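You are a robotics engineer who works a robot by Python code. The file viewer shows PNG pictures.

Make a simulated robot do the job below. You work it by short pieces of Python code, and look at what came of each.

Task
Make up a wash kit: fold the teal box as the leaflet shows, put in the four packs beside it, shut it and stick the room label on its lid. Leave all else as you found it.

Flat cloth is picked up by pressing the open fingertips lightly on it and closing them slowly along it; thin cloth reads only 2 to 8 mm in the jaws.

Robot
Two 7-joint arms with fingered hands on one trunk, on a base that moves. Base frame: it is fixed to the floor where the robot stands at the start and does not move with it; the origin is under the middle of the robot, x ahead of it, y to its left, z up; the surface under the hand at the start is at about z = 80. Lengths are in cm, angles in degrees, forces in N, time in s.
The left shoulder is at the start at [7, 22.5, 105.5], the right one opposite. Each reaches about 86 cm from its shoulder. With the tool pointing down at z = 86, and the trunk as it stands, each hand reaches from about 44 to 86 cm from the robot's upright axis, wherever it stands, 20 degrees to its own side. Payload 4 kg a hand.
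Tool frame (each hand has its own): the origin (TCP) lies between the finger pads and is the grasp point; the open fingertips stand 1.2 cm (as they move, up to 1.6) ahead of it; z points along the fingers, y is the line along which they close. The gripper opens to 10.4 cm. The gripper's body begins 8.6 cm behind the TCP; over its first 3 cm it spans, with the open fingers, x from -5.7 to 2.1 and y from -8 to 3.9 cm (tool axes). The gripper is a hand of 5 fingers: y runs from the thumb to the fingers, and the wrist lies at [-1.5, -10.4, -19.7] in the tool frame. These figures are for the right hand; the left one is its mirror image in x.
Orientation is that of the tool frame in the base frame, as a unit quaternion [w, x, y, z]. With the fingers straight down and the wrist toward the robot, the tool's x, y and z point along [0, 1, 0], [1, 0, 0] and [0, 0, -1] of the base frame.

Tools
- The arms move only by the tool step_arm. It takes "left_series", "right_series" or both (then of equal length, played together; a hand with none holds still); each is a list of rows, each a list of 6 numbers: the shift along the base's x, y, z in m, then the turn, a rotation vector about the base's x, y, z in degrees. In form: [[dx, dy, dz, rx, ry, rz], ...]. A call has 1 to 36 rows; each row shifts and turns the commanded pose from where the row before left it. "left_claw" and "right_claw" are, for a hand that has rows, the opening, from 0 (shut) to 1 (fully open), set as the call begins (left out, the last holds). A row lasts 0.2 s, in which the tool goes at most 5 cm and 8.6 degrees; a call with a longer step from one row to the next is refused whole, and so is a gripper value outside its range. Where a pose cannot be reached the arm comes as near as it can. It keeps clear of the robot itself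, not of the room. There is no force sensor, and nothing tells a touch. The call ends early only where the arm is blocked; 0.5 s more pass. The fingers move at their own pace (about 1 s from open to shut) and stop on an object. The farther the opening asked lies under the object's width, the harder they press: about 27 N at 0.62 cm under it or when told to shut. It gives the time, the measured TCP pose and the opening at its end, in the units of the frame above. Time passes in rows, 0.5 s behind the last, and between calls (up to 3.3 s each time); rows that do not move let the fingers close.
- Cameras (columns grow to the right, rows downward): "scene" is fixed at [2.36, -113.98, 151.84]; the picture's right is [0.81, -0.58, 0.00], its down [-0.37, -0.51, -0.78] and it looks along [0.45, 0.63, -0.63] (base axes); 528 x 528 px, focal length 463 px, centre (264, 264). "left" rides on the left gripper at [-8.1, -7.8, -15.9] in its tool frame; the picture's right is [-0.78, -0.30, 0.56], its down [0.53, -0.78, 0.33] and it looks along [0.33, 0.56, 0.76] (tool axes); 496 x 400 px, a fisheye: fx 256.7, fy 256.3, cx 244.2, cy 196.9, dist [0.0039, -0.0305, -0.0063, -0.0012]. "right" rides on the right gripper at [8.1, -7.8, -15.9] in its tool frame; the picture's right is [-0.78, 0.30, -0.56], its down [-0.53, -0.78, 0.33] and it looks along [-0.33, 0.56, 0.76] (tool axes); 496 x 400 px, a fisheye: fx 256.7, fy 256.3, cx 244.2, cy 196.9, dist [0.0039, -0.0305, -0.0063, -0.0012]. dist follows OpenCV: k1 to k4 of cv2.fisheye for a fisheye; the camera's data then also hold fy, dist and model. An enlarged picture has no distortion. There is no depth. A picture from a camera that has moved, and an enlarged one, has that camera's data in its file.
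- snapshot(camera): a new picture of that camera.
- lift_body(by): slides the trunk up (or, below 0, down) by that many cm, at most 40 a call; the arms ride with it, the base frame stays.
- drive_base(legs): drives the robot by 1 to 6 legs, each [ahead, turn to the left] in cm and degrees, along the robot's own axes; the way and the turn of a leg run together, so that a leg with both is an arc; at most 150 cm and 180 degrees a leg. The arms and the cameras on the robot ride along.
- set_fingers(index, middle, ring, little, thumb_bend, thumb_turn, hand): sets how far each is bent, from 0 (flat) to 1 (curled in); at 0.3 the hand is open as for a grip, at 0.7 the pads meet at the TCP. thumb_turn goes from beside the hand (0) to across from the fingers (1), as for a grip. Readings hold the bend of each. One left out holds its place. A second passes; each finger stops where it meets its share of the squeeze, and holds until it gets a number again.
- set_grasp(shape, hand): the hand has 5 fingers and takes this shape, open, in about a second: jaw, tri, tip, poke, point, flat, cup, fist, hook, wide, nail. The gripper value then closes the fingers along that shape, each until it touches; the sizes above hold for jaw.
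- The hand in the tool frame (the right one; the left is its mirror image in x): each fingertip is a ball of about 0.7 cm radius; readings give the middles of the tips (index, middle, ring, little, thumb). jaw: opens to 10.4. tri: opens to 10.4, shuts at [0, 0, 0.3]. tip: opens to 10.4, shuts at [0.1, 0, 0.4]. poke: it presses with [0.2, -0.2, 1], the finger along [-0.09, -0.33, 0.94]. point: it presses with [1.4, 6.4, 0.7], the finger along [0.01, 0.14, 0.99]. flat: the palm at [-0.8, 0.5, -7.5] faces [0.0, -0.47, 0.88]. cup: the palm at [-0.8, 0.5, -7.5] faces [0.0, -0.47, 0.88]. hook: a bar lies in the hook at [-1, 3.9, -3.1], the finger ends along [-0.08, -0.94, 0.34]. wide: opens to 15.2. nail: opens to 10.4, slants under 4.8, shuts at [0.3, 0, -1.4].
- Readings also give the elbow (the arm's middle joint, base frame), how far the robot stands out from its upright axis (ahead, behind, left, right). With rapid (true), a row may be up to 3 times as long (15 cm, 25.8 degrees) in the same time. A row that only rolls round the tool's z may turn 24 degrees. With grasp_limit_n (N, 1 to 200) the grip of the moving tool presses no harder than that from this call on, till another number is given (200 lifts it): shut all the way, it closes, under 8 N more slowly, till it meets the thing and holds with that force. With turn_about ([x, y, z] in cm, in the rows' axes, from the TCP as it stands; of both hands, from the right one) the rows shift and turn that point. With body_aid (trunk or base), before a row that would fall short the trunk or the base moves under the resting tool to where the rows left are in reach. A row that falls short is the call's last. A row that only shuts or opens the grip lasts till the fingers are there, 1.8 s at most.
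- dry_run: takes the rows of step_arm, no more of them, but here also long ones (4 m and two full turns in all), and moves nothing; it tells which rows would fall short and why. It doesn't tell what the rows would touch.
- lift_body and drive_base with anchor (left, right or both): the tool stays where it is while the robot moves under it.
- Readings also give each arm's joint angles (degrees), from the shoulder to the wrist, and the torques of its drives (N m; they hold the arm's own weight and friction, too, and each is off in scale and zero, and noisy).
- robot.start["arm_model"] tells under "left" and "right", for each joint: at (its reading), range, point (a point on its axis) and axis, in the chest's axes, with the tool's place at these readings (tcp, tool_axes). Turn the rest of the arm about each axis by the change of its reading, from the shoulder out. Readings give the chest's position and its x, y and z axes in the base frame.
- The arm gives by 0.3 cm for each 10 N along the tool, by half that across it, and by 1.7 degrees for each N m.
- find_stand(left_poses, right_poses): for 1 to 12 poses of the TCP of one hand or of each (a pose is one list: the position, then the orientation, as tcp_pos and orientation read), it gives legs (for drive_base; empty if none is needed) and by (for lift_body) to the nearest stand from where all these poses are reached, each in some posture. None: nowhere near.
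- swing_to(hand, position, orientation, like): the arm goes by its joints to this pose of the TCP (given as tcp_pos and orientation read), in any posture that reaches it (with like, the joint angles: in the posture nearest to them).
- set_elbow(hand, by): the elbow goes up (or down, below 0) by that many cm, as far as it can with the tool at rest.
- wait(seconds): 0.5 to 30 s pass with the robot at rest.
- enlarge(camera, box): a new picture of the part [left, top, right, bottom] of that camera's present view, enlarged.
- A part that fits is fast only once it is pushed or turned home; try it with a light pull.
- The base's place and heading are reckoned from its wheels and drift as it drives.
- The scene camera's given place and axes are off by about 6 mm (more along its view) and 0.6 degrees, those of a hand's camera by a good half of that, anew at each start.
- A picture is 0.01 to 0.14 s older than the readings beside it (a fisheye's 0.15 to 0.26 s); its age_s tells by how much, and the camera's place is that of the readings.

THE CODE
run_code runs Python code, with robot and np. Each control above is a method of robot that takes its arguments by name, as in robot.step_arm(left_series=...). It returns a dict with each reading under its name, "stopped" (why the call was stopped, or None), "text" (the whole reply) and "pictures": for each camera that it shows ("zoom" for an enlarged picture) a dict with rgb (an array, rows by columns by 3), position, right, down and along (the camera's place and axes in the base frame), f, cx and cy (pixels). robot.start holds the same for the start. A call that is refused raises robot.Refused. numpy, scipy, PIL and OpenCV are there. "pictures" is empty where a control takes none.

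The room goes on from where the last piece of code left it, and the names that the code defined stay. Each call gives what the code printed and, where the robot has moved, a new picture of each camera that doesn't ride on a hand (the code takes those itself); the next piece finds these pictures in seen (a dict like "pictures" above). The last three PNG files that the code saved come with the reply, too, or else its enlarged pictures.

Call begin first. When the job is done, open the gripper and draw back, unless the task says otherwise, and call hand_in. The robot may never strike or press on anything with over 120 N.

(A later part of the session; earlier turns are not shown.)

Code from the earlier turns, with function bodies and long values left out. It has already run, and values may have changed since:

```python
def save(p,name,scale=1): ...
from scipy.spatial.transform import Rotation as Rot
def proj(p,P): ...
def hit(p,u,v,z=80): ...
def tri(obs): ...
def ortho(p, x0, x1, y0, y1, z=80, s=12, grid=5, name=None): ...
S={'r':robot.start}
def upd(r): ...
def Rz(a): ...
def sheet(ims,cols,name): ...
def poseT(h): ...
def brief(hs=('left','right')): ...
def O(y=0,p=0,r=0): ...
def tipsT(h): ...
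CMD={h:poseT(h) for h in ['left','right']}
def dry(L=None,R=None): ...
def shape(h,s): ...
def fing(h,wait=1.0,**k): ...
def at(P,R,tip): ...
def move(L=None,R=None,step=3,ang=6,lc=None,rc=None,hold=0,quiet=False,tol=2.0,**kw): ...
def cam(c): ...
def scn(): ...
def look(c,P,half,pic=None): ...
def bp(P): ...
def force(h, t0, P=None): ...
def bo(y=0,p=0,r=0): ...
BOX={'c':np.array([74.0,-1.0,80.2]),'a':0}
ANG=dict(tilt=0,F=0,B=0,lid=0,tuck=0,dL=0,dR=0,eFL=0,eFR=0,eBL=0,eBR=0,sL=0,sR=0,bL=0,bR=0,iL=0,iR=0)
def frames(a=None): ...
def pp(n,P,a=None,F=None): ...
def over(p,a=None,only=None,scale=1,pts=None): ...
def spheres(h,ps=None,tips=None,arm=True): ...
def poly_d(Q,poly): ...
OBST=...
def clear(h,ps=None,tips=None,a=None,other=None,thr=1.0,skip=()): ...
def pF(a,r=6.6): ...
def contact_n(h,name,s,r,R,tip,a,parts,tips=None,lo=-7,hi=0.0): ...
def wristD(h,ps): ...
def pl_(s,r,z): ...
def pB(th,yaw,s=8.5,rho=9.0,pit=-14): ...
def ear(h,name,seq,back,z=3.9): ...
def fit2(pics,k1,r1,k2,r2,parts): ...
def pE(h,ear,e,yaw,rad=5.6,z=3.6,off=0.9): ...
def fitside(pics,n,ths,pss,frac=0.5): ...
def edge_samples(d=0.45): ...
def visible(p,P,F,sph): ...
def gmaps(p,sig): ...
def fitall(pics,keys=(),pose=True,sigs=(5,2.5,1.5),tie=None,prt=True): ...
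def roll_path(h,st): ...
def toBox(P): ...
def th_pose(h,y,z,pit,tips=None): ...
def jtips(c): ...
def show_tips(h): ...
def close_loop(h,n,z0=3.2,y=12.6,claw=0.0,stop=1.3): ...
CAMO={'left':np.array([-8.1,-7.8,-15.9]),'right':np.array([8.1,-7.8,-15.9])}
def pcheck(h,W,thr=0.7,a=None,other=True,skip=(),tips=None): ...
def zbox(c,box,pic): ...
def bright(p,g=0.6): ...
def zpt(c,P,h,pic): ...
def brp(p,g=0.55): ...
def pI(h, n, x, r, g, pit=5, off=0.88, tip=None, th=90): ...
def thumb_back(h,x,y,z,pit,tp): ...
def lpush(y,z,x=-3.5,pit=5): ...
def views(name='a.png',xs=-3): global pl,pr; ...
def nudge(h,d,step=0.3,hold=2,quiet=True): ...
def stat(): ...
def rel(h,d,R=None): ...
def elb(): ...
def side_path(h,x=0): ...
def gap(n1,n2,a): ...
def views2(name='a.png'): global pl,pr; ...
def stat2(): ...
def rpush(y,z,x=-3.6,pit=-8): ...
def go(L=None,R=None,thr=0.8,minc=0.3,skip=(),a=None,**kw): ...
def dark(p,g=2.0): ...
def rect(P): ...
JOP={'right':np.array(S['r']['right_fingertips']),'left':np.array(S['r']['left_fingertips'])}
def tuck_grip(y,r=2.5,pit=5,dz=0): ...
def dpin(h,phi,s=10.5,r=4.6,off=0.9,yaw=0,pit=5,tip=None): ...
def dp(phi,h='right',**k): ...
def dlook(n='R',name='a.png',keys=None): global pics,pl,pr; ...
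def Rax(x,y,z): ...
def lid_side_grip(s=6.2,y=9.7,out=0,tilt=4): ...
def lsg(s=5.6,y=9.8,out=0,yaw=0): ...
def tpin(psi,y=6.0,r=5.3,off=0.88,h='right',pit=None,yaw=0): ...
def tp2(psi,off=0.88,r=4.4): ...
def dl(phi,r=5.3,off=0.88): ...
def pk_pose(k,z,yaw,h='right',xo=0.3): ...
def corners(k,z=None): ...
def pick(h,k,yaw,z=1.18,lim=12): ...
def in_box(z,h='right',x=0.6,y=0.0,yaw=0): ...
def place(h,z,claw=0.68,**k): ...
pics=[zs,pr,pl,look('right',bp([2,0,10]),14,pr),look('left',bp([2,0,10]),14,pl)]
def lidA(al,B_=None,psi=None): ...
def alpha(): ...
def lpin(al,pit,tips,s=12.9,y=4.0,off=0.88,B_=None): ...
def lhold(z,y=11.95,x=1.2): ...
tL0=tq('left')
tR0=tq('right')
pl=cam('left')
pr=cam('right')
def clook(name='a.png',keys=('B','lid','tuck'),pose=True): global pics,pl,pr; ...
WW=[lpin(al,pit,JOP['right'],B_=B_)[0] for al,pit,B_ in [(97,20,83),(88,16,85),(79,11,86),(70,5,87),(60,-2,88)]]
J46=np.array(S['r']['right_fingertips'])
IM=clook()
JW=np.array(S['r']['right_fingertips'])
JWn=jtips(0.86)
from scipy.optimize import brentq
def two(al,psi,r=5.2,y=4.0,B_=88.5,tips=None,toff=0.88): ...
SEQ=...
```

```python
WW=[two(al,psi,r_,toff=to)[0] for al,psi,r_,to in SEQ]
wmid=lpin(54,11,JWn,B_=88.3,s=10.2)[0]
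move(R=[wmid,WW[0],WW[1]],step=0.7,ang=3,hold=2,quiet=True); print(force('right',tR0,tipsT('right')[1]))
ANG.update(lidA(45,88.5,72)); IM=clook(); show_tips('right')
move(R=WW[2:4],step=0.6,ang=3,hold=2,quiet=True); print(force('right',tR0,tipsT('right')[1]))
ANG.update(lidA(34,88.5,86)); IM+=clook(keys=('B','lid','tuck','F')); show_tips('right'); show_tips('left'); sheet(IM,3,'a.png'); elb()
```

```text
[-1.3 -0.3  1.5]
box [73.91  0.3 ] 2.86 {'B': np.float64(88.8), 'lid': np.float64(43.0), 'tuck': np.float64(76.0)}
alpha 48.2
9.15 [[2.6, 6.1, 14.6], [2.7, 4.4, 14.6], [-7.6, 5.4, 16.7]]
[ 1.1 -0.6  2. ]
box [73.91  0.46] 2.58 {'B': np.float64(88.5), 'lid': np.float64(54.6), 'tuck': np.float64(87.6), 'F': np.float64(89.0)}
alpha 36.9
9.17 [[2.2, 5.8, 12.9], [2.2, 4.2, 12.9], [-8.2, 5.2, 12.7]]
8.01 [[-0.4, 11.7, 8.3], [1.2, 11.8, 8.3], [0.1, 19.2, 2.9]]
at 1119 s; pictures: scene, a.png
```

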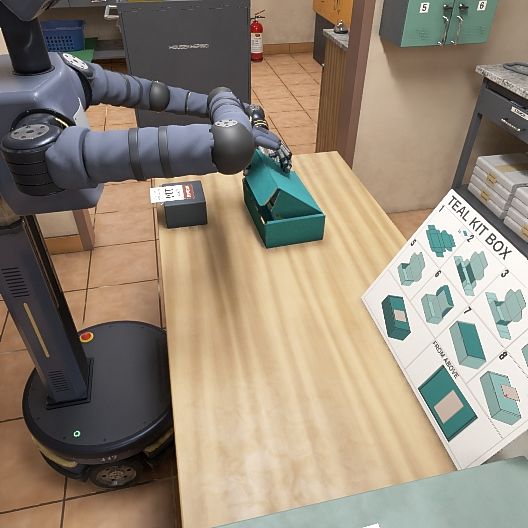

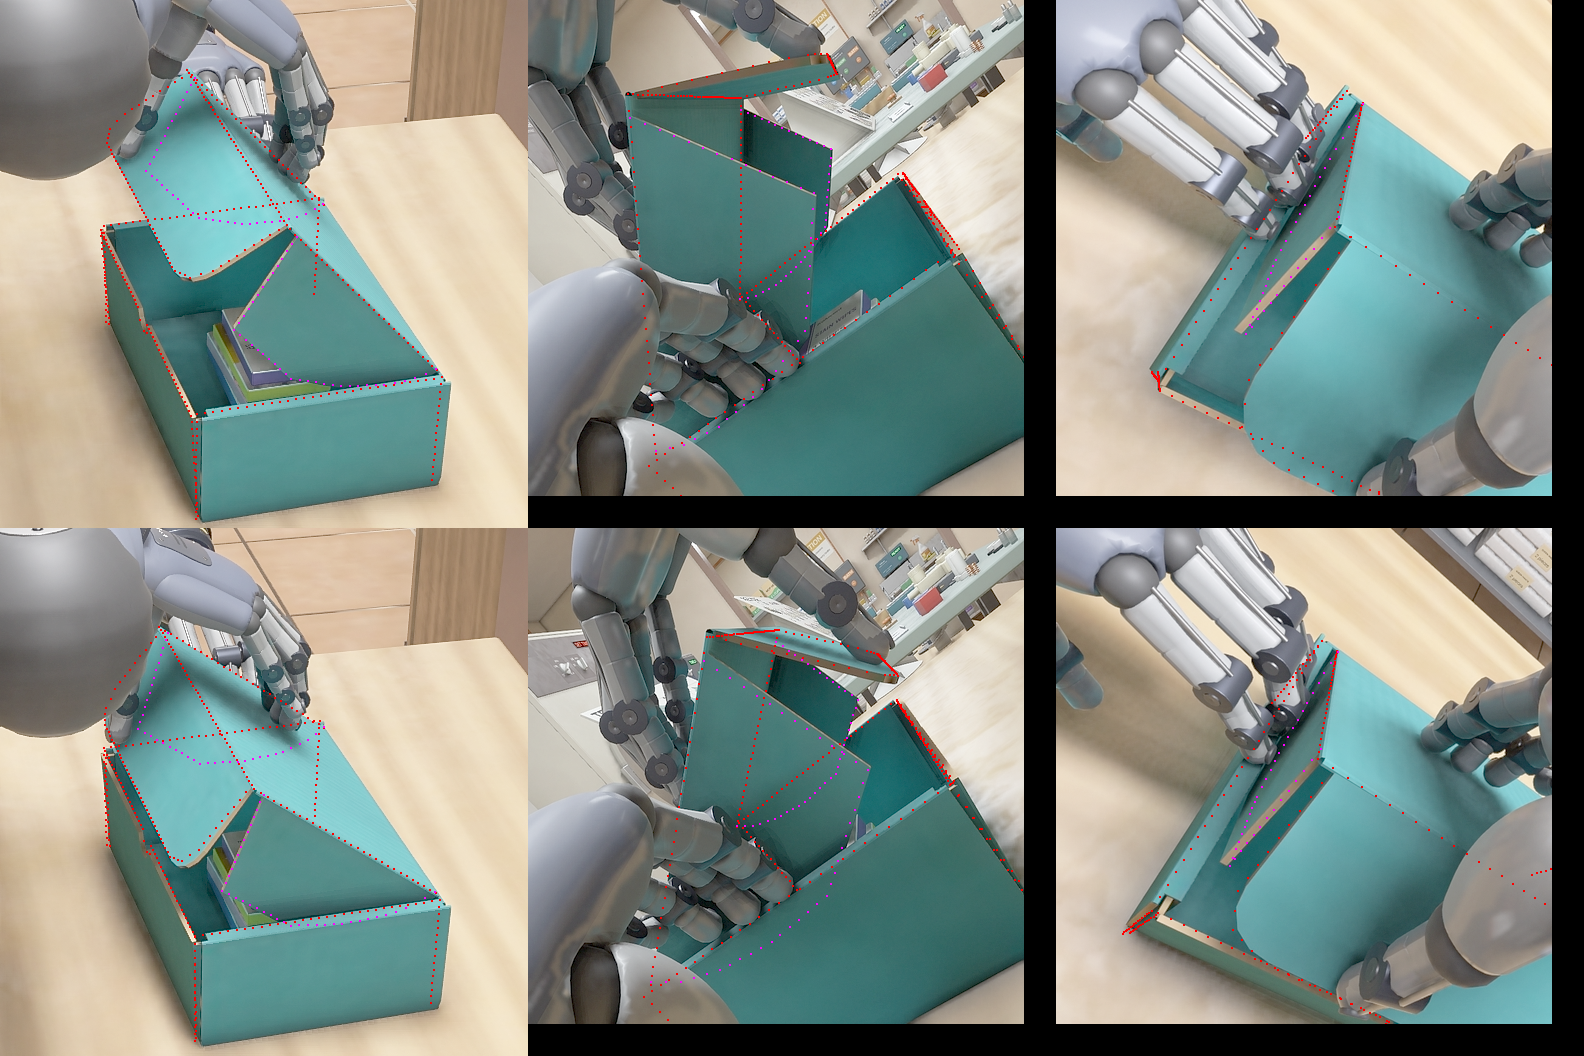

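```python
def two(al,psi,r=4.9,y=4.0,B_=88.5,tips=None,toff=0.85,foff=0.5):
    tips=JWn if tips is None else tips; a=lidA(al,B_,psi); Fr=frames(a)
    T=toBox(pp('tuck',[0,r,-toff],F=Fr)); dv=tips[1]-tips[4]; d=np.hypot(dv[1],dv[2])
    f=lambda s: np.linalg.norm(toBox(pp('lid',[0,s,-foff],F=Fr))-T)-d
    s=brentq(f,2,13.5); P=toBox(pp('lid',[0,s,-foff],F=Fr)); v=P-T
    pit=-np.degrees(np.arctan2(v[2],v[0]))-np.degrees(np.arctan2(dv[2],dv[1]))
    return at(bp(P+[0,y,0]),bo(0,pit),tips[1]),a,s,pit
move(R=[two(33,88,5.0)[0],two(31,96,4.9)[0],two(29.5,103,4.8)[0]],step=0.4,ang=2,hold=2,quiet=True); print(force('right',tR0,tipsT('right')[1]))
ANG.update(lidA(30,88.5,102)); IM=clook(keys=('B','lid','tuck','F')); show_tips('right'); show_tips('left')
print('tuck tip',np.round(toBox(pp('tuck',[0,6.8,0])),2),'wall top',np.round(toBox(pp('F',[0,7.5,0])),2))
IM+=[brp(look('left',bp([-7.3,9,8.5]),3.5,pl)),brp(look('right',bp([-7.5,8,8]),3.5,pr)),brp(look('scene',bp([-7.3,-8,8.5]),4))]; sheet(IM,3,'a.png')
```

```text
[ 2.   0.4 -1.4]
box [73.64  0.43] 2.44 {'B': np.float64(85.9), 'lid': np.float64(60.9), 'tuck': np.float64(103.4), 'F': np.float64(91.2)}
alpha 33.2
8.93 [[3.5, 6.1, 11.4], [3.5, 4.2, 11.4], [-6.9, 5.4, 11.0]]
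7.81 [[-0.2, 11.8, 8.4], [1.4, 11.8, 8.3], [0.3, 19.3, 3.0]]
tuck tip [-6.55  0.    9.39] wall top [-7.39 -0.    7.63]
at 1122 s; pictures: scene, a.png
```

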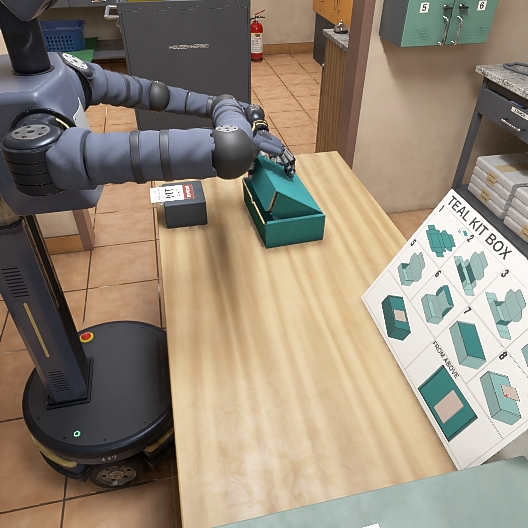

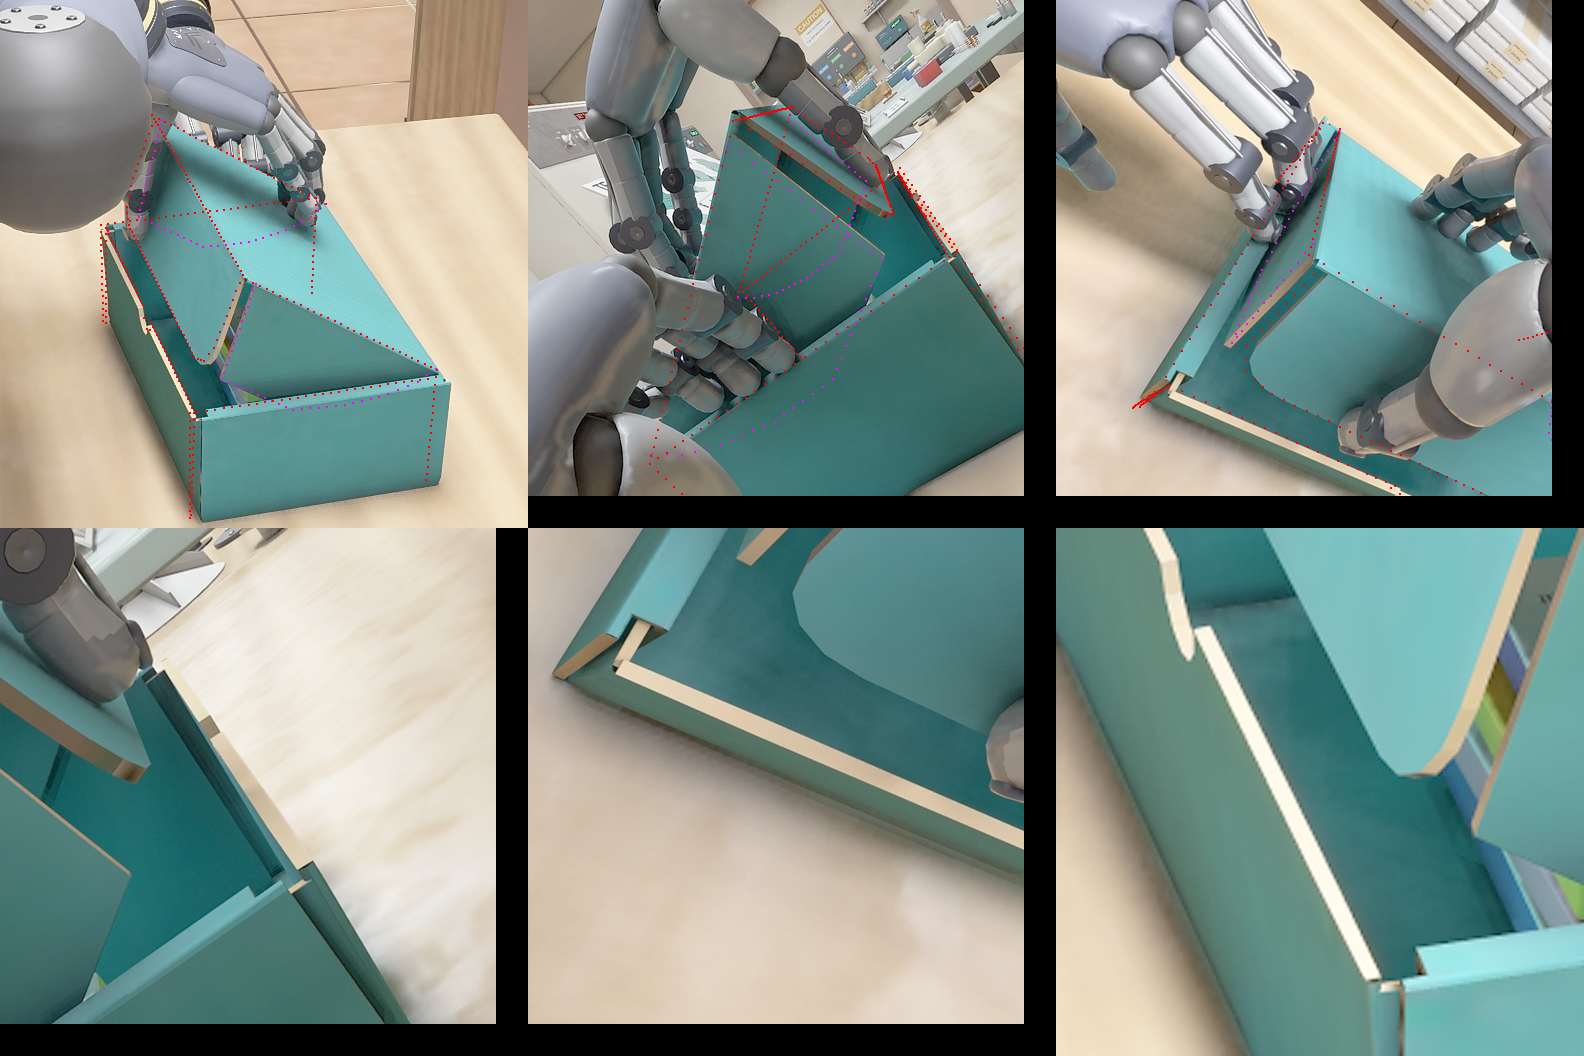

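```python
def about(h,P,deg,n=1):
    p,R=CMD[h]; out=[]
    for i in range(1,n+1):
        Q=Rot.from_rotvec(Rz(BOX['a']).apply([0,np.radians(deg*i/n),0])); out.append((P+Q.apply(p-P),Q*R))
    return out
BOX['c']=np.array([73.88,0.42,80.2]); BOX['a']=2.6
H_=bp([7.85,0,7.7]); WW=about('right',H_,-8.5,3)
print([np.round(toBox(w[0]+w[1].apply(JWn[4])),2) for w in WW])
move(R=WW,step=0.4,ang=2,hold=2,quiet=True); print(force('right',tR0,tipsT('right')[1])); show_tips('right')
ANG.update(lidA(24.5,87.5,103)); IM=clook(keys=('B','lid','tuck'),pose=False)
print('tuck tip',np.round(toBox(pp('tuck',[0,6.8,0])),2))
IM+=[brp(look('left',bp([-7.3,9,8.5]),3.5,pl)),brp(look('right',bp([-7.5,8,8]),3.5,pr)),brp(look('scene',bp([-7.3,-8,8.5]),4))]; sheet(IM,3,'a.png')
```

```text
[array([-7.35,  5.25,  9.88]), array([-7.44,  5.25,  9.13]), array([-7.5 ,  5.25,  8.37])]
[-0.6  0.1 -0.1]
8.72 [[2.9, 6.1, 10.5], [2.9, 4.2, 10.6], [-7.4, 5.3, 8.6]]
box [73.88  0.42] 2.6 {'B': np.float64(88.1), 'lid': np.float64(66.9), 'tuck': np.float64(105.6)}
alpha 25.1
tuck tip [-6.68  0.    7.27]
at 1124 s; pictures: scene, a.png
```

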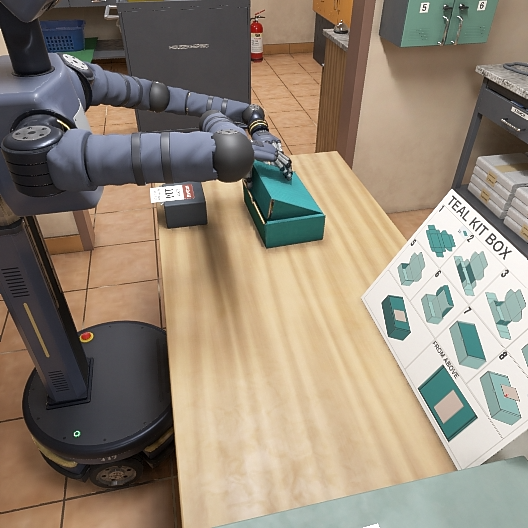

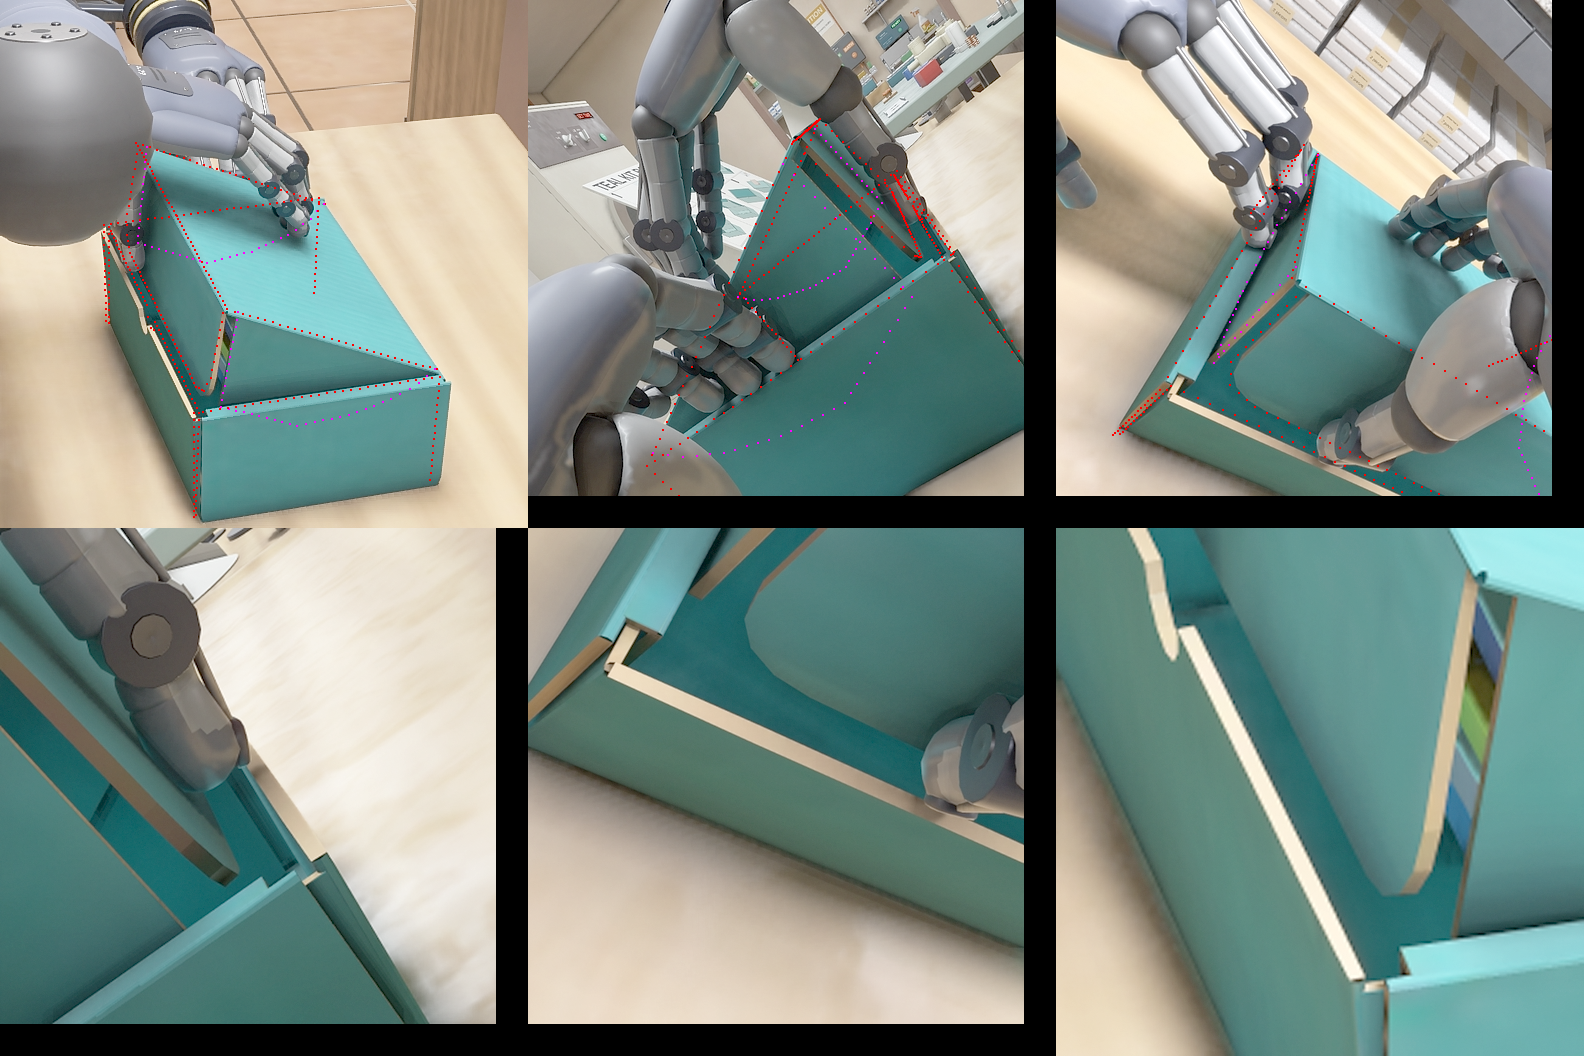

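```python
Tt=CMD['right'][0]+CMD['right'][1].apply(JWn[4])
WW=about('right',Tt,9,3); sh=Rz(BOX['a']).apply([-0.5,0,0.35]); WW=[(w[0]+sh*(i+1)/3,w[1]) for i,w in enumerate(WW)]
print([np.round(toBox(w[0]+w[1].apply(JWn[1])),2) for w in WW])
move(R=WW,step=0.4,ang=1.5,hold=2,quiet=True); print(force('right',tR0,tipsT('right')[1])); show_tips('right')
ANG.update(lidA(17,87.5,100)); IM=clook(keys=('B','lid','tuck'),pose=False)
print('tuck tip',np.round(toBox(pp('tuck',[0,6.8,0])),2))
IM+=[brp(look('left',bp([-7.3,9,8.5]),3.5,pl)),brp(look('right',bp([-7.5,8,8]),3.5,pr)),brp(look('scene',bp([-7.3,-8,8.5]),4))]; sheet(IM,3,'a.png')
```

```text
[array([2.62, 4.04, 9.78]), array([2.51, 4.04, 9.36]), array([2.37, 4.04, 8.93])]
[-0.1 -0.1 -6.7]
9.08 [[2.7, 5.9, 9.8], [2.9, 4.2, 9.9], [-7.7, 5.4, 9.3]]
box [73.88  0.42] 2.6 {'B': np.float64(88.1), 'lid': np.float64(76.9), 'tuck': np.float64(95.0)}
alpha 15.0
tuck tip [-7.62  0.    4.86]
at 1126 s; pictures: scene, a.png
```

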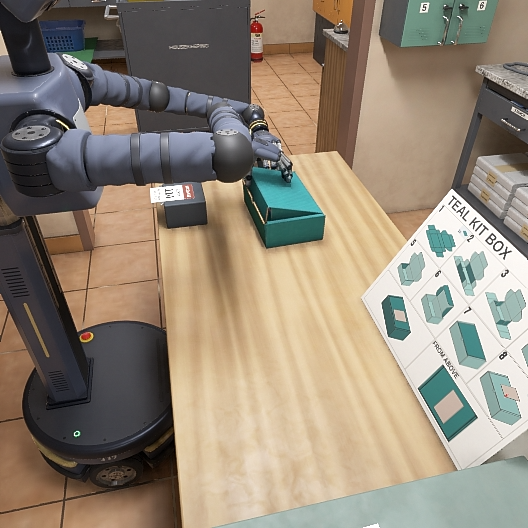

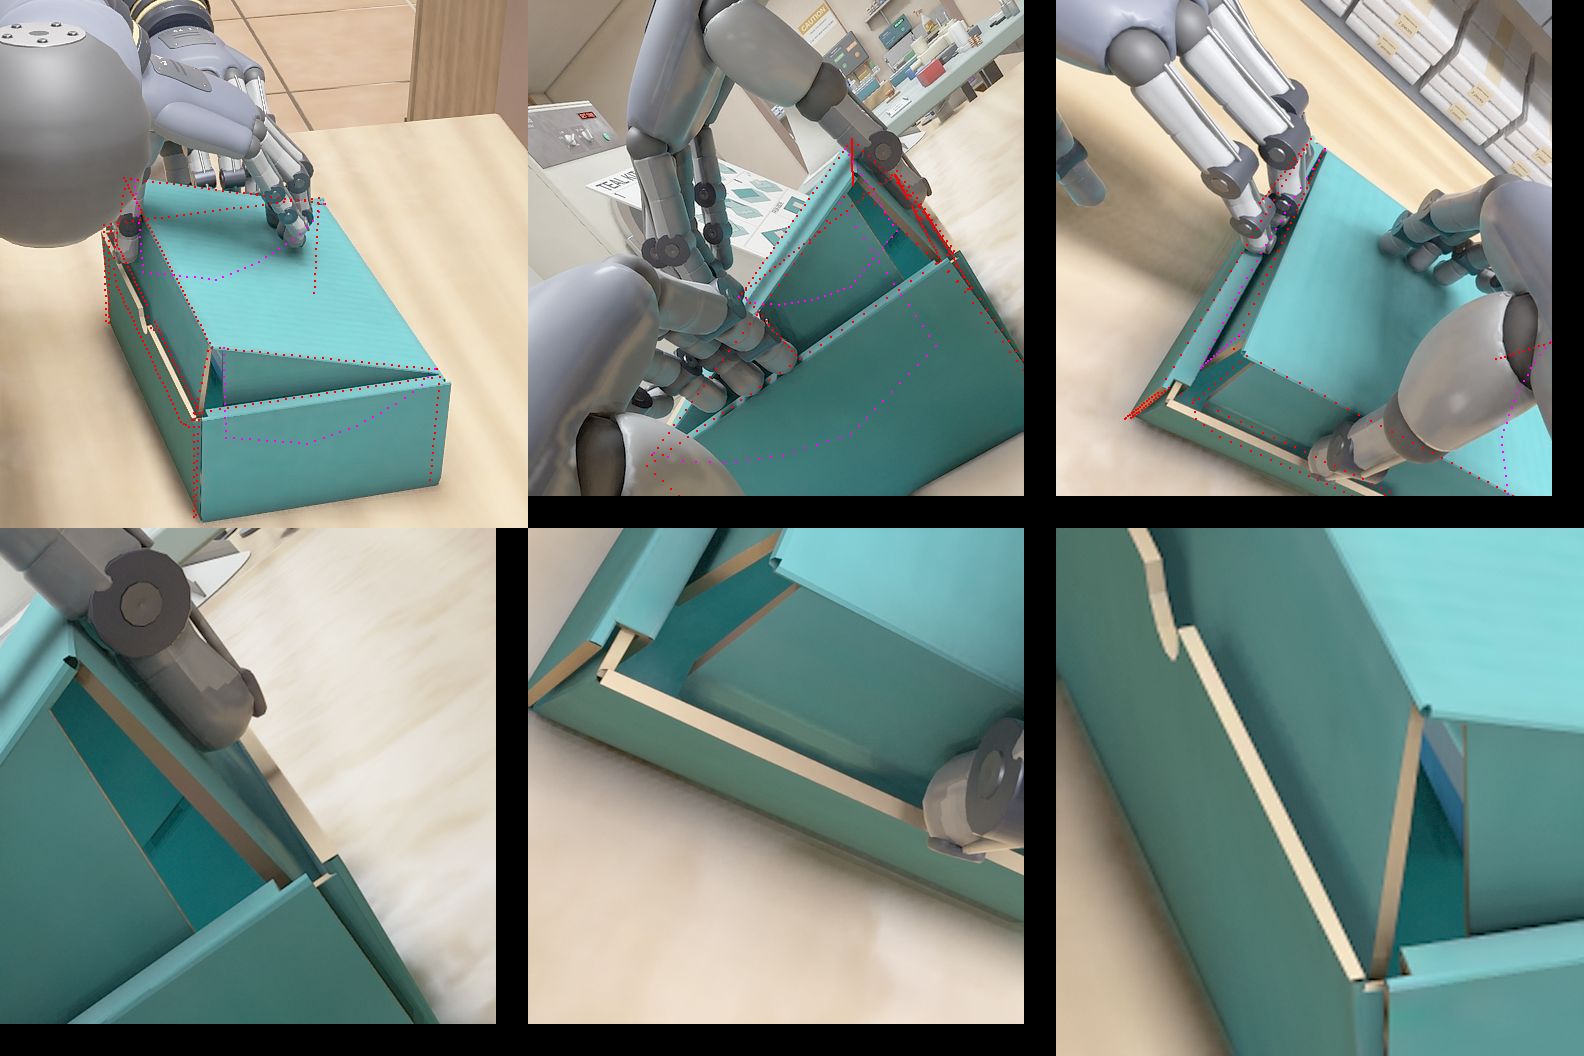

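```python
def lp2(al,s,pit,off=0.7,y=4.0): return lpin(al,pit,JWn,s=s,y=y,off=off,B_=88.3)[0]
print(np.round(CMD['right'][1].apply([0,0,1]),2))
move(R=[lp2(14,7,-1,off=0.45),lp2(13,12,2,off=0.6)],step=0.8,ang=2,hold=1,quiet=True); print(force('right',tR0,tipsT('right')[1])); show_tips('right')
move(L=[lhold(9.3,y=12.3),lhold(13,y=17)],step=0.8,hold=1,quiet=True); elb()
ANG.update(lidA(13,88.3,95)); IM=clook(keys=('B','lid'))
for al in (7,2,-1):
    move(R=[lp2(al,12,2,off=0.75,y=3.0)],step=0.4,ang=2,hold=2,quiet=True); F_=force('right',tR0,tipsT('right')[1]); print(al,F_,np.round(toBox(tipsT('right')[1]),2))
    if F_[2]<-14: break
ANG.update(lidA(0,89,90)); IM+=clook(keys=('B','lid','F')); sheet(IM,3,'a.png')
```

```text
[ 0.04  0.   -1.  ]
[-0.7  0.3  1.6]
8.93 [[-3.7, 6.0, 11.2], [-3.6, 4.3, 11.2], [-13.9, 5.3, 11.7]]
box [73.61  0.62] 2.6 {'B': np.float64(88.3), 'lid': np.float64(78.7)}
alpha 13.0
7 [-1.9 -0.7  2.2] [-3.77  3.32 10.32]
2 [-0.7 -0.6  2.1] [-3.9   3.25  9.06]
-1 [-0.8 -0.7  1.5] [-3.93  3.29  8.47]
box [73.83  0.58] 2.46 {'B': np.float64(89.8), 'lid': np.float64(91.5), 'F': np.float64(89.2)}
alpha -1.3
at 1136 s; pictures: scene, a.png
```

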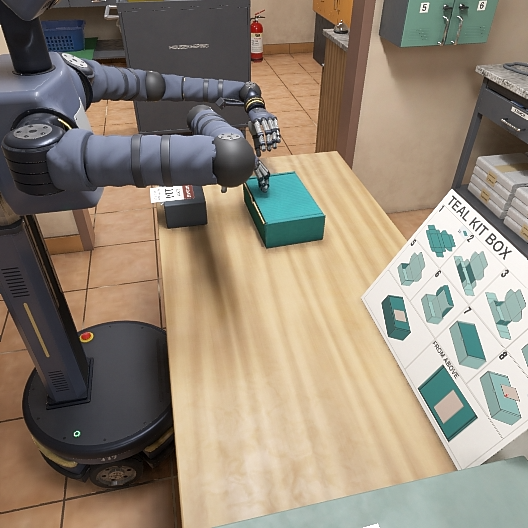

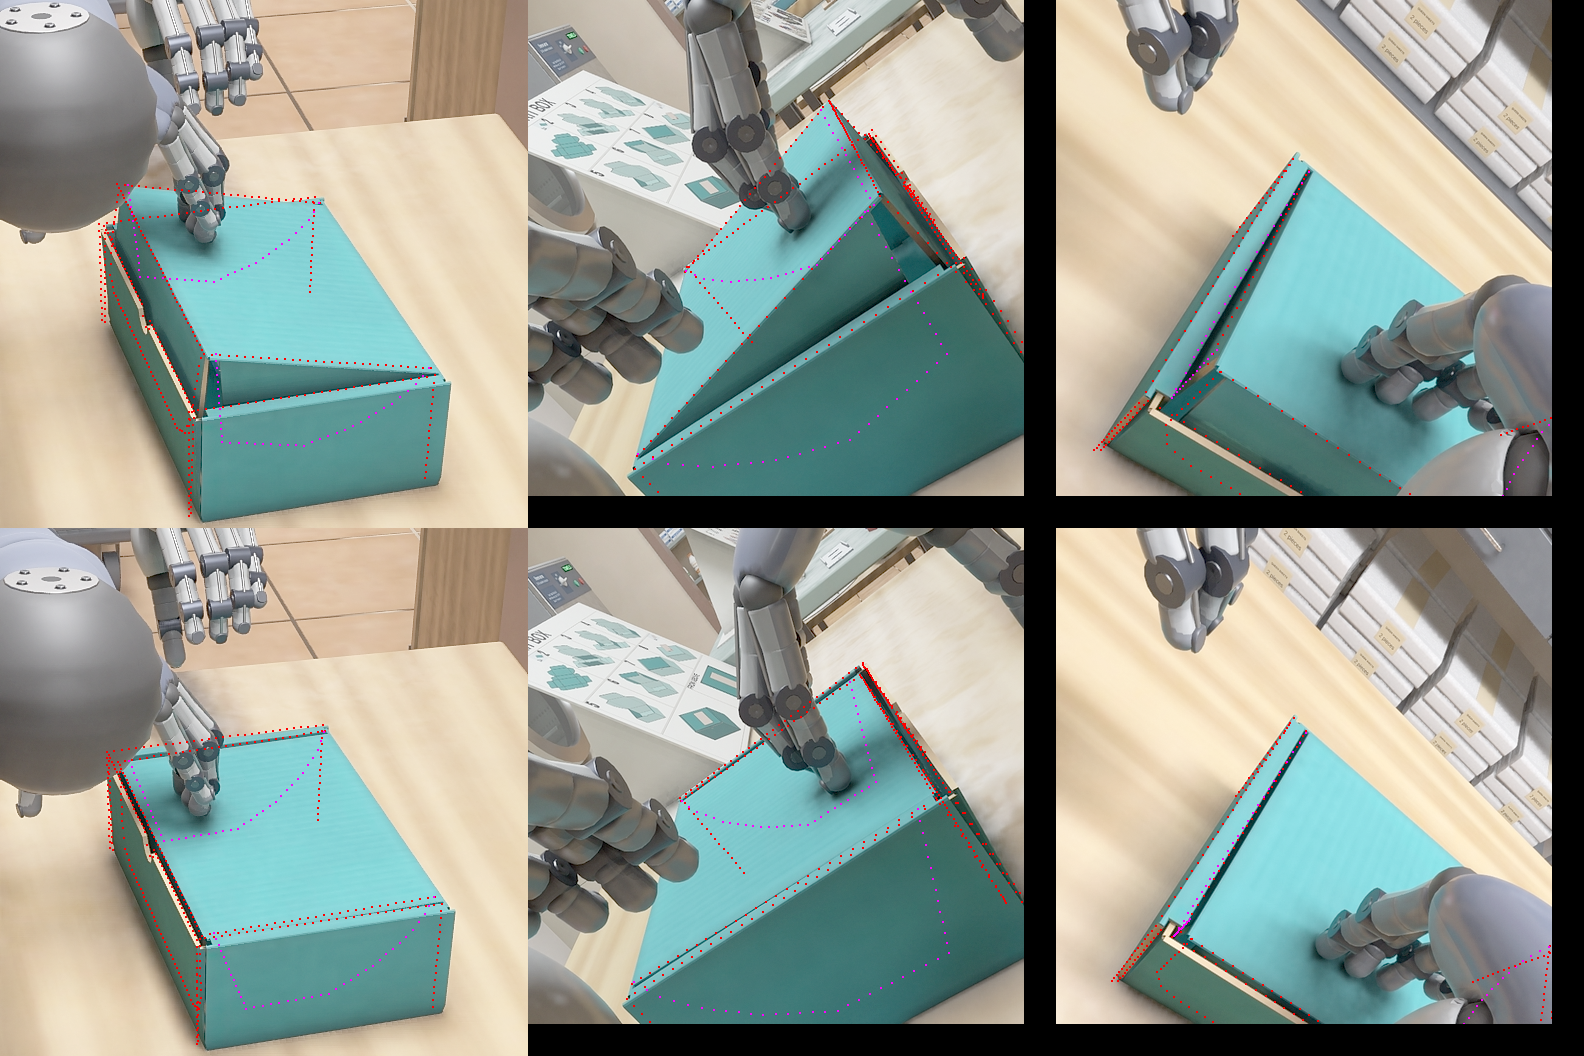

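```python
move(R=[rel('right',[0,0,1.2])],step=0.3,hold=1,quiet=True); move(R=[rel('right',[0,0,4]),(bp([-10,-10,16]),bo(10,-10))],step=2,hold=2,quiet=True); elb()
r=upd(robot.wait(seconds=3))
pl=cam('left'); pr=cam('right'); zs=look('scene',bp([0,0,6]),15)
pics=[zs,pl,pr,look('left',bp([-2,4,7]),12,pl),look('right',bp([0,0,7]),13,pr)]
fitall(pics,('B','lid','F'),sigs=(4,2.5,1.5)); print(alpha())
sheet([brp(zs),brp(pics[3]),brp(pics[4]),brp(look('left',bp([-7,10,7.5]),3,pl)),brp(look('right',bp([-7,-10,7.5]),3,pr)),brp(look('scene',bp([-7,-10,7.5]),4))],3,'a.png')
```

```text
box [73.93  0.41] 2.6 {'B': np.float64(90.4), 'lid': np.float64(91.2), 'F': np.float64(88.6)}
-1.6000000000000085
at 1143 s; pictures: scene, a.png
```

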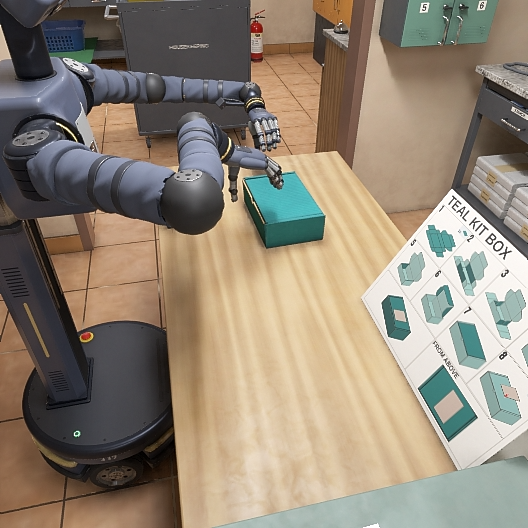

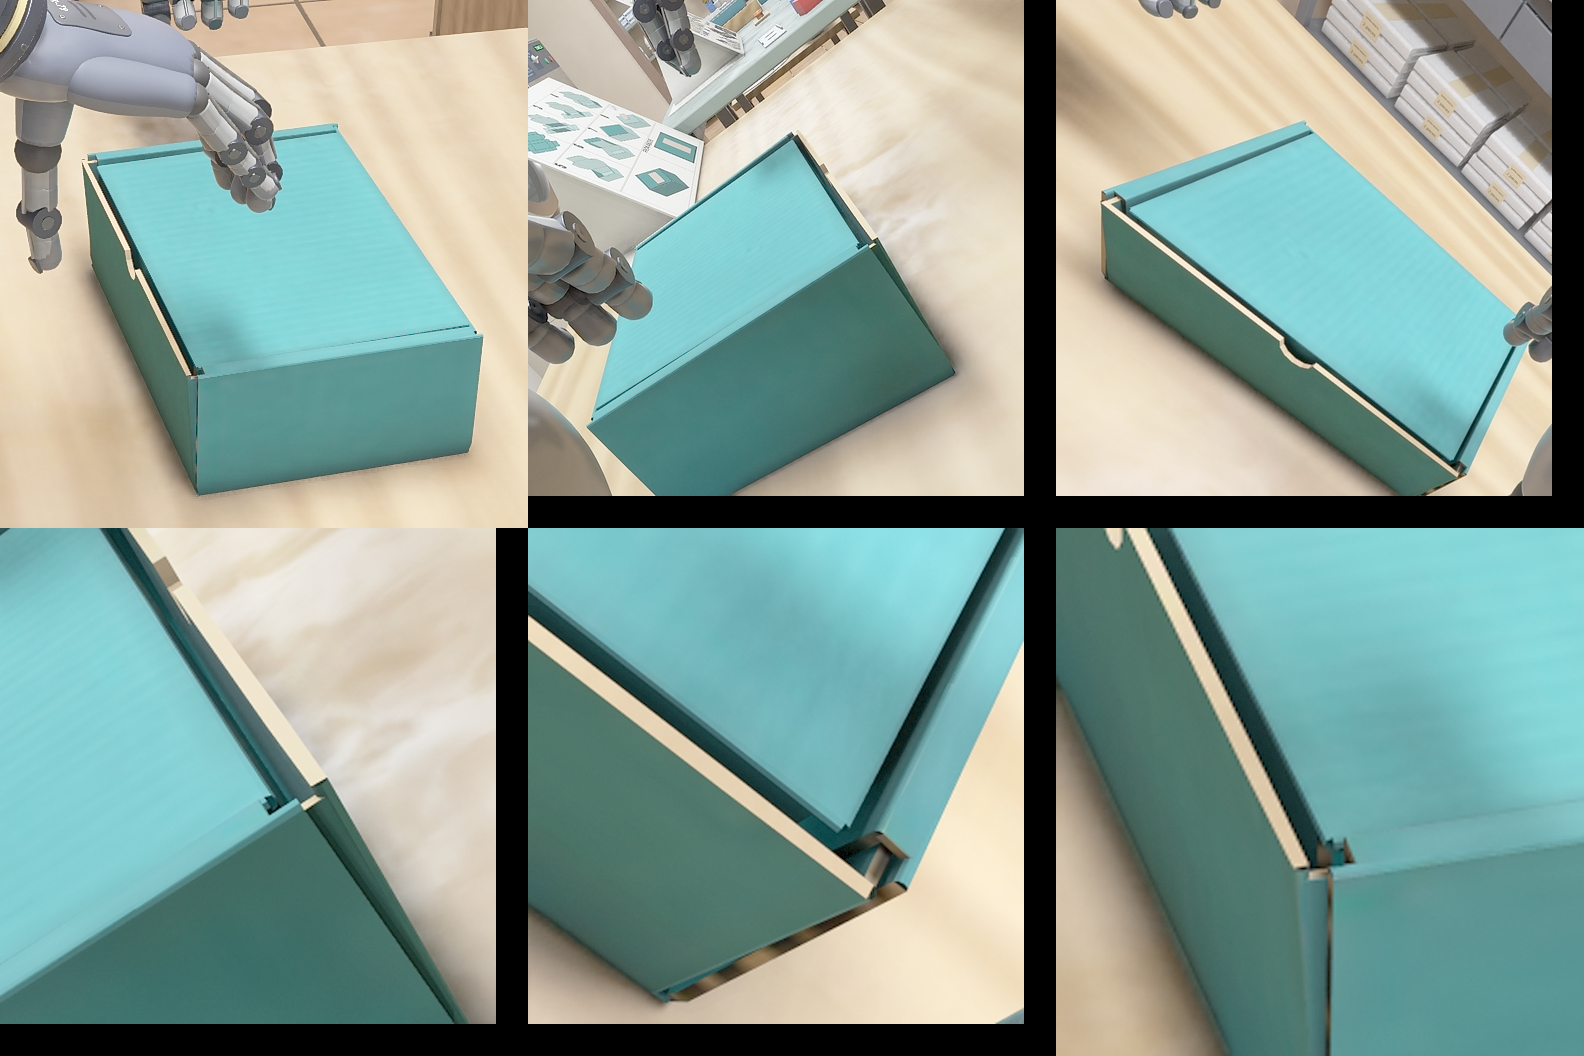

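```python
ANG.update(B=90,lid=91.3,tuck=89,F=88)
def campose(h,Pc,R): return at(Pc,R,CAMO[h])
def aim(h,Pc,tgt):
    # orientation with yaw/pitch so that the camera looks at tgt
    al=np.array([0.33 if h=='left' else -0.33,0.56,0.76]); d=np.array(tgt,float)-np.array(Pc,float); d/=np.linalg.norm(d)
    from scipy.optimize import minimize
    best=min((minimize(lambda x:-O(x[0],x[1]).apply(al)@d,x0,method='Nelder-Mead') for x0 in ([90,0],[-90,0],[0,0])),key=lambda r:r.fun); return best.x
WR=[(np.array([56,-16,97.]),O(50,-10)),(np.array([50,-9,92.]),O(100,-35))]
WL=[(np.array([62,26,98.]),O(-90,-20)),(np.array([52,22,96.]),O(-100,-15))]
dry(R=WR); dry(L=WL)
go(R=WR,hold=1); go(L=WL,hold=2)
pl=cam('left'); pr=cam('right'); print(np.round(pl['position'],1),np.round(pr['position'],1))
LC=[45,7,87]
zl=look('left',LC,9,pl); zr=look('right',LC,9,pr); zs=look('scene',LC,10)
sheet([zl,zr,zs,pl,pr],3,'a.png')
```

```text
every row is in reach
every row is in reach
check 17 []
R [50.24 -8.78 92.  ] ypr [100.1 -35.4  -0. ] err [0.24 0.22 0.  ] [0.4 0.  0.1] j [69, 68, -89, 123, 149, -42, -87] elb [37, -53, 109]
check 18 []
L [52.14 21.9  96.34] ypr [-100.   -15.    -0.2] err [ 0.14 -0.1   0.34] [ 0.   0.2 -0.1] j [59, 79, -58, 120, 133, -70, -68] elb [31, 54, 111]
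[ 46.2  34.6 109.3] [ 44.7 -25.9 100.7]
at 1149 s; pictures: scene, a.png
```

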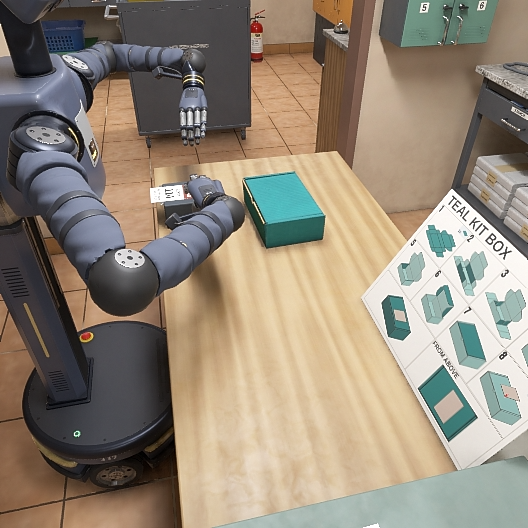

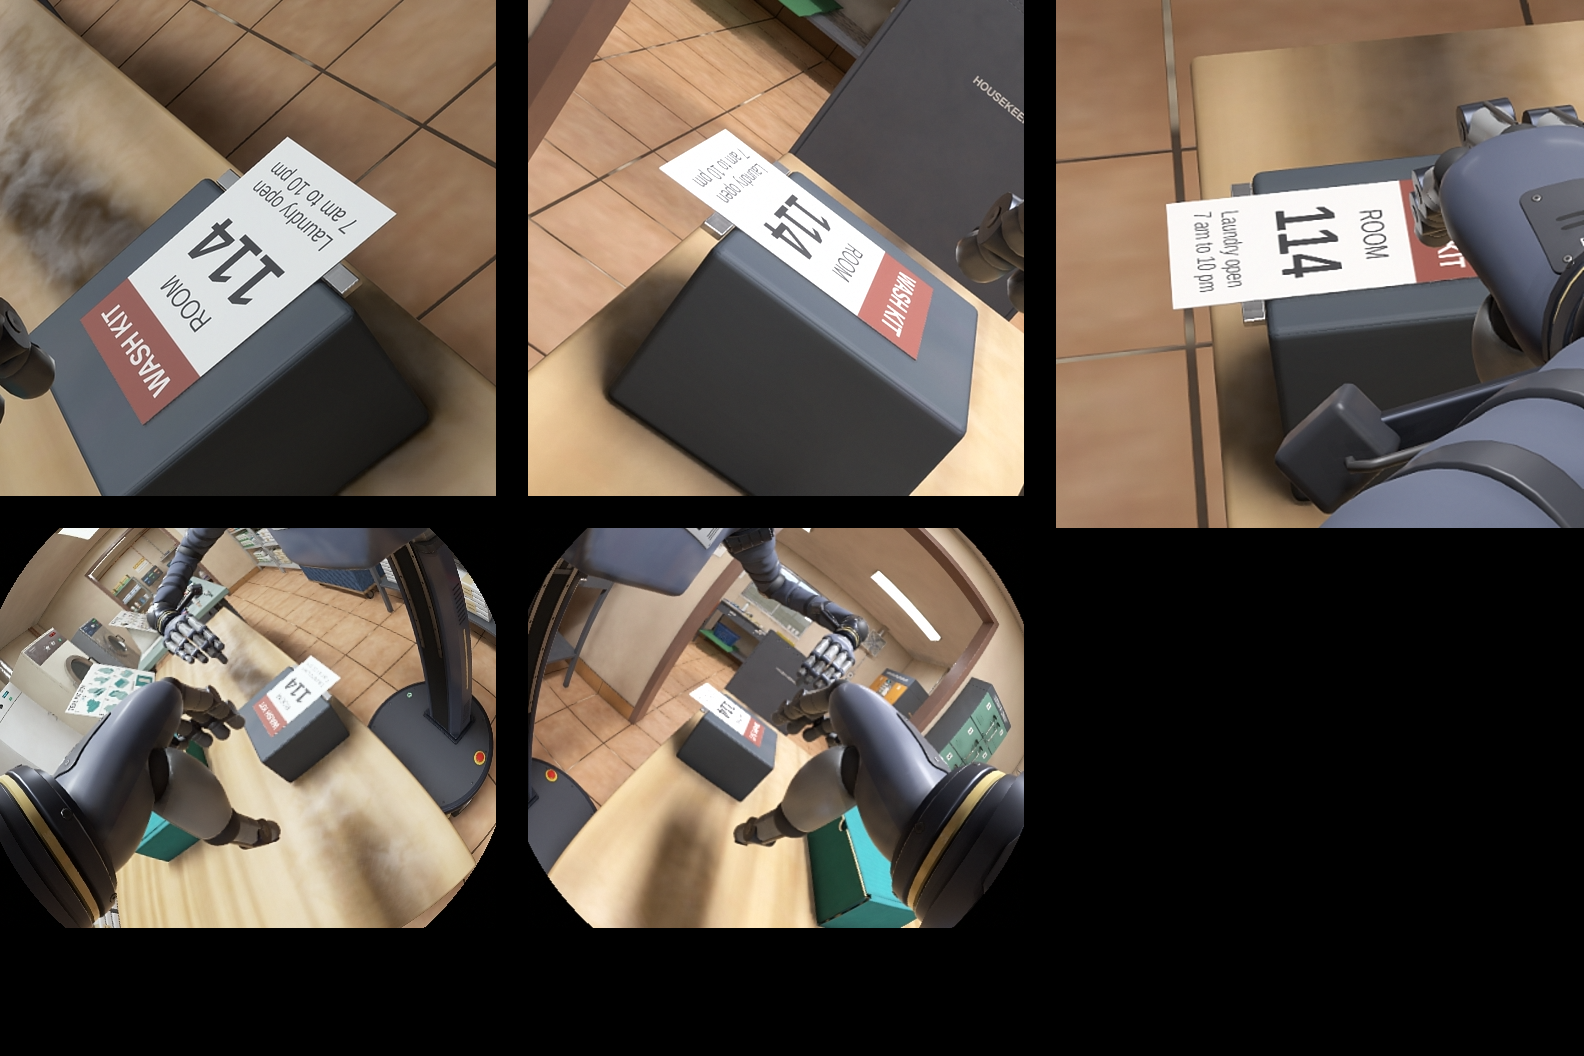

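```python
import inspect
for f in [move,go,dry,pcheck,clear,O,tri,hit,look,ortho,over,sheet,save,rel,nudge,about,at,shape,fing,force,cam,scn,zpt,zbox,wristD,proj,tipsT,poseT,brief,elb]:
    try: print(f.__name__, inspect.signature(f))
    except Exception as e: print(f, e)
print(OBST)
for nm,obs in [('nr',[(zl,288,137),(zr,131,168),(zs,117,309)]),('nl',[(zl,397,213),(zr,198,129),(zs,110,204)]),('fl',[(zl,145,425),(zr,406,291)]),('fr',[(zl,80,322),(zr,389,361)])]:
    print(nm,tri(obs))
    if len(obs)==3: print('  2:',tri(obs[:2]))
sheet([zl['rgb'],zr['rgb'],zs['rgb']],3,'lab.png')
```

```text
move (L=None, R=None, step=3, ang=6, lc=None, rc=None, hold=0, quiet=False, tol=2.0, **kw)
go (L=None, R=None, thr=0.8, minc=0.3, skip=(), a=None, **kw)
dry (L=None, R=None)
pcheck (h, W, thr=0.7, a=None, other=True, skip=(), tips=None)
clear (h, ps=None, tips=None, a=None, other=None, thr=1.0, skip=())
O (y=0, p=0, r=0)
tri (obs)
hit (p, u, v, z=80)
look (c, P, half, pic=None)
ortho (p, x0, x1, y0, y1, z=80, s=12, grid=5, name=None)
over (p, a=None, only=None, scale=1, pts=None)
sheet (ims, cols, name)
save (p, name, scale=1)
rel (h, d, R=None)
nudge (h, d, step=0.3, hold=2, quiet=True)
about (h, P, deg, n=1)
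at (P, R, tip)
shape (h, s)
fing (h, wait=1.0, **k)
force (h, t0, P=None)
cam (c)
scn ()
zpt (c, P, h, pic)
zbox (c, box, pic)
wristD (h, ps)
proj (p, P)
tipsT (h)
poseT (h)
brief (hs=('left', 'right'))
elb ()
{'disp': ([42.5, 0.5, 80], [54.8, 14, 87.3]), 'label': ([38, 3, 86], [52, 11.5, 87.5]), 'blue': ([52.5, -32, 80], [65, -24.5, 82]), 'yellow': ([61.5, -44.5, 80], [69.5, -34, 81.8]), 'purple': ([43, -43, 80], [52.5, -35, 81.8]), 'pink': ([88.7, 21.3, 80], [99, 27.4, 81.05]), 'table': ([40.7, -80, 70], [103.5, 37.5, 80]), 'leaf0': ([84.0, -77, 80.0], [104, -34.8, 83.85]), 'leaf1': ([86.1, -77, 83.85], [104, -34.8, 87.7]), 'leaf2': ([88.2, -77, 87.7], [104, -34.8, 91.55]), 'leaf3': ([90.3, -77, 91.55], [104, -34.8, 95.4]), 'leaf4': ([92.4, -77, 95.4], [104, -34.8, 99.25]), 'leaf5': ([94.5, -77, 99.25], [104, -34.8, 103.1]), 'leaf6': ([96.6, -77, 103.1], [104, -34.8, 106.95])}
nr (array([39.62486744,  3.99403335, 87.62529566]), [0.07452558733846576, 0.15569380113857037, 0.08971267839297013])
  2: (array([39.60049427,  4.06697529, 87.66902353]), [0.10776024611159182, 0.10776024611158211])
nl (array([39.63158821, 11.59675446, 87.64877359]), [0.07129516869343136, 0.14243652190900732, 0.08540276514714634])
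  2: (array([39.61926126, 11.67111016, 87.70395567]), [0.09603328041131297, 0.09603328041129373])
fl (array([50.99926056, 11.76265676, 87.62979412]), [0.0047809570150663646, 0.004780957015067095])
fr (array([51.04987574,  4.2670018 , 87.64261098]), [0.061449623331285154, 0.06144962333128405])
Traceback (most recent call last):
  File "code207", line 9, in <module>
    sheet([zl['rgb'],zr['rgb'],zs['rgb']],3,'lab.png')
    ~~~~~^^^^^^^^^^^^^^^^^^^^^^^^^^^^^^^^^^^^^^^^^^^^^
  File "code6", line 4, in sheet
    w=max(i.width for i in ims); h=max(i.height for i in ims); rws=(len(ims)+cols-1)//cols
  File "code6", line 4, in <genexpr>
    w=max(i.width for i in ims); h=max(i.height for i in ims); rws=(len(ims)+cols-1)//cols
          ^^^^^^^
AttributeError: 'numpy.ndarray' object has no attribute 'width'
at 1149 s; pictures: none, as the robot has not moved
```

```python
from PIL import Image
sheet([Image.fromarray(p['rgb']) for p in (zl,zr,zs)],3,'lab.png')
ortho(zl,35,60,-3,18,z=87.65,s=30,grid=2,name='o1.png')
ortho(zr,35,60,-3,18,z=87.65,s=30,grid=2,name='o2.png')
```

```text
at 1149 s; pictures: lab.png, o1.png, o2.png
```

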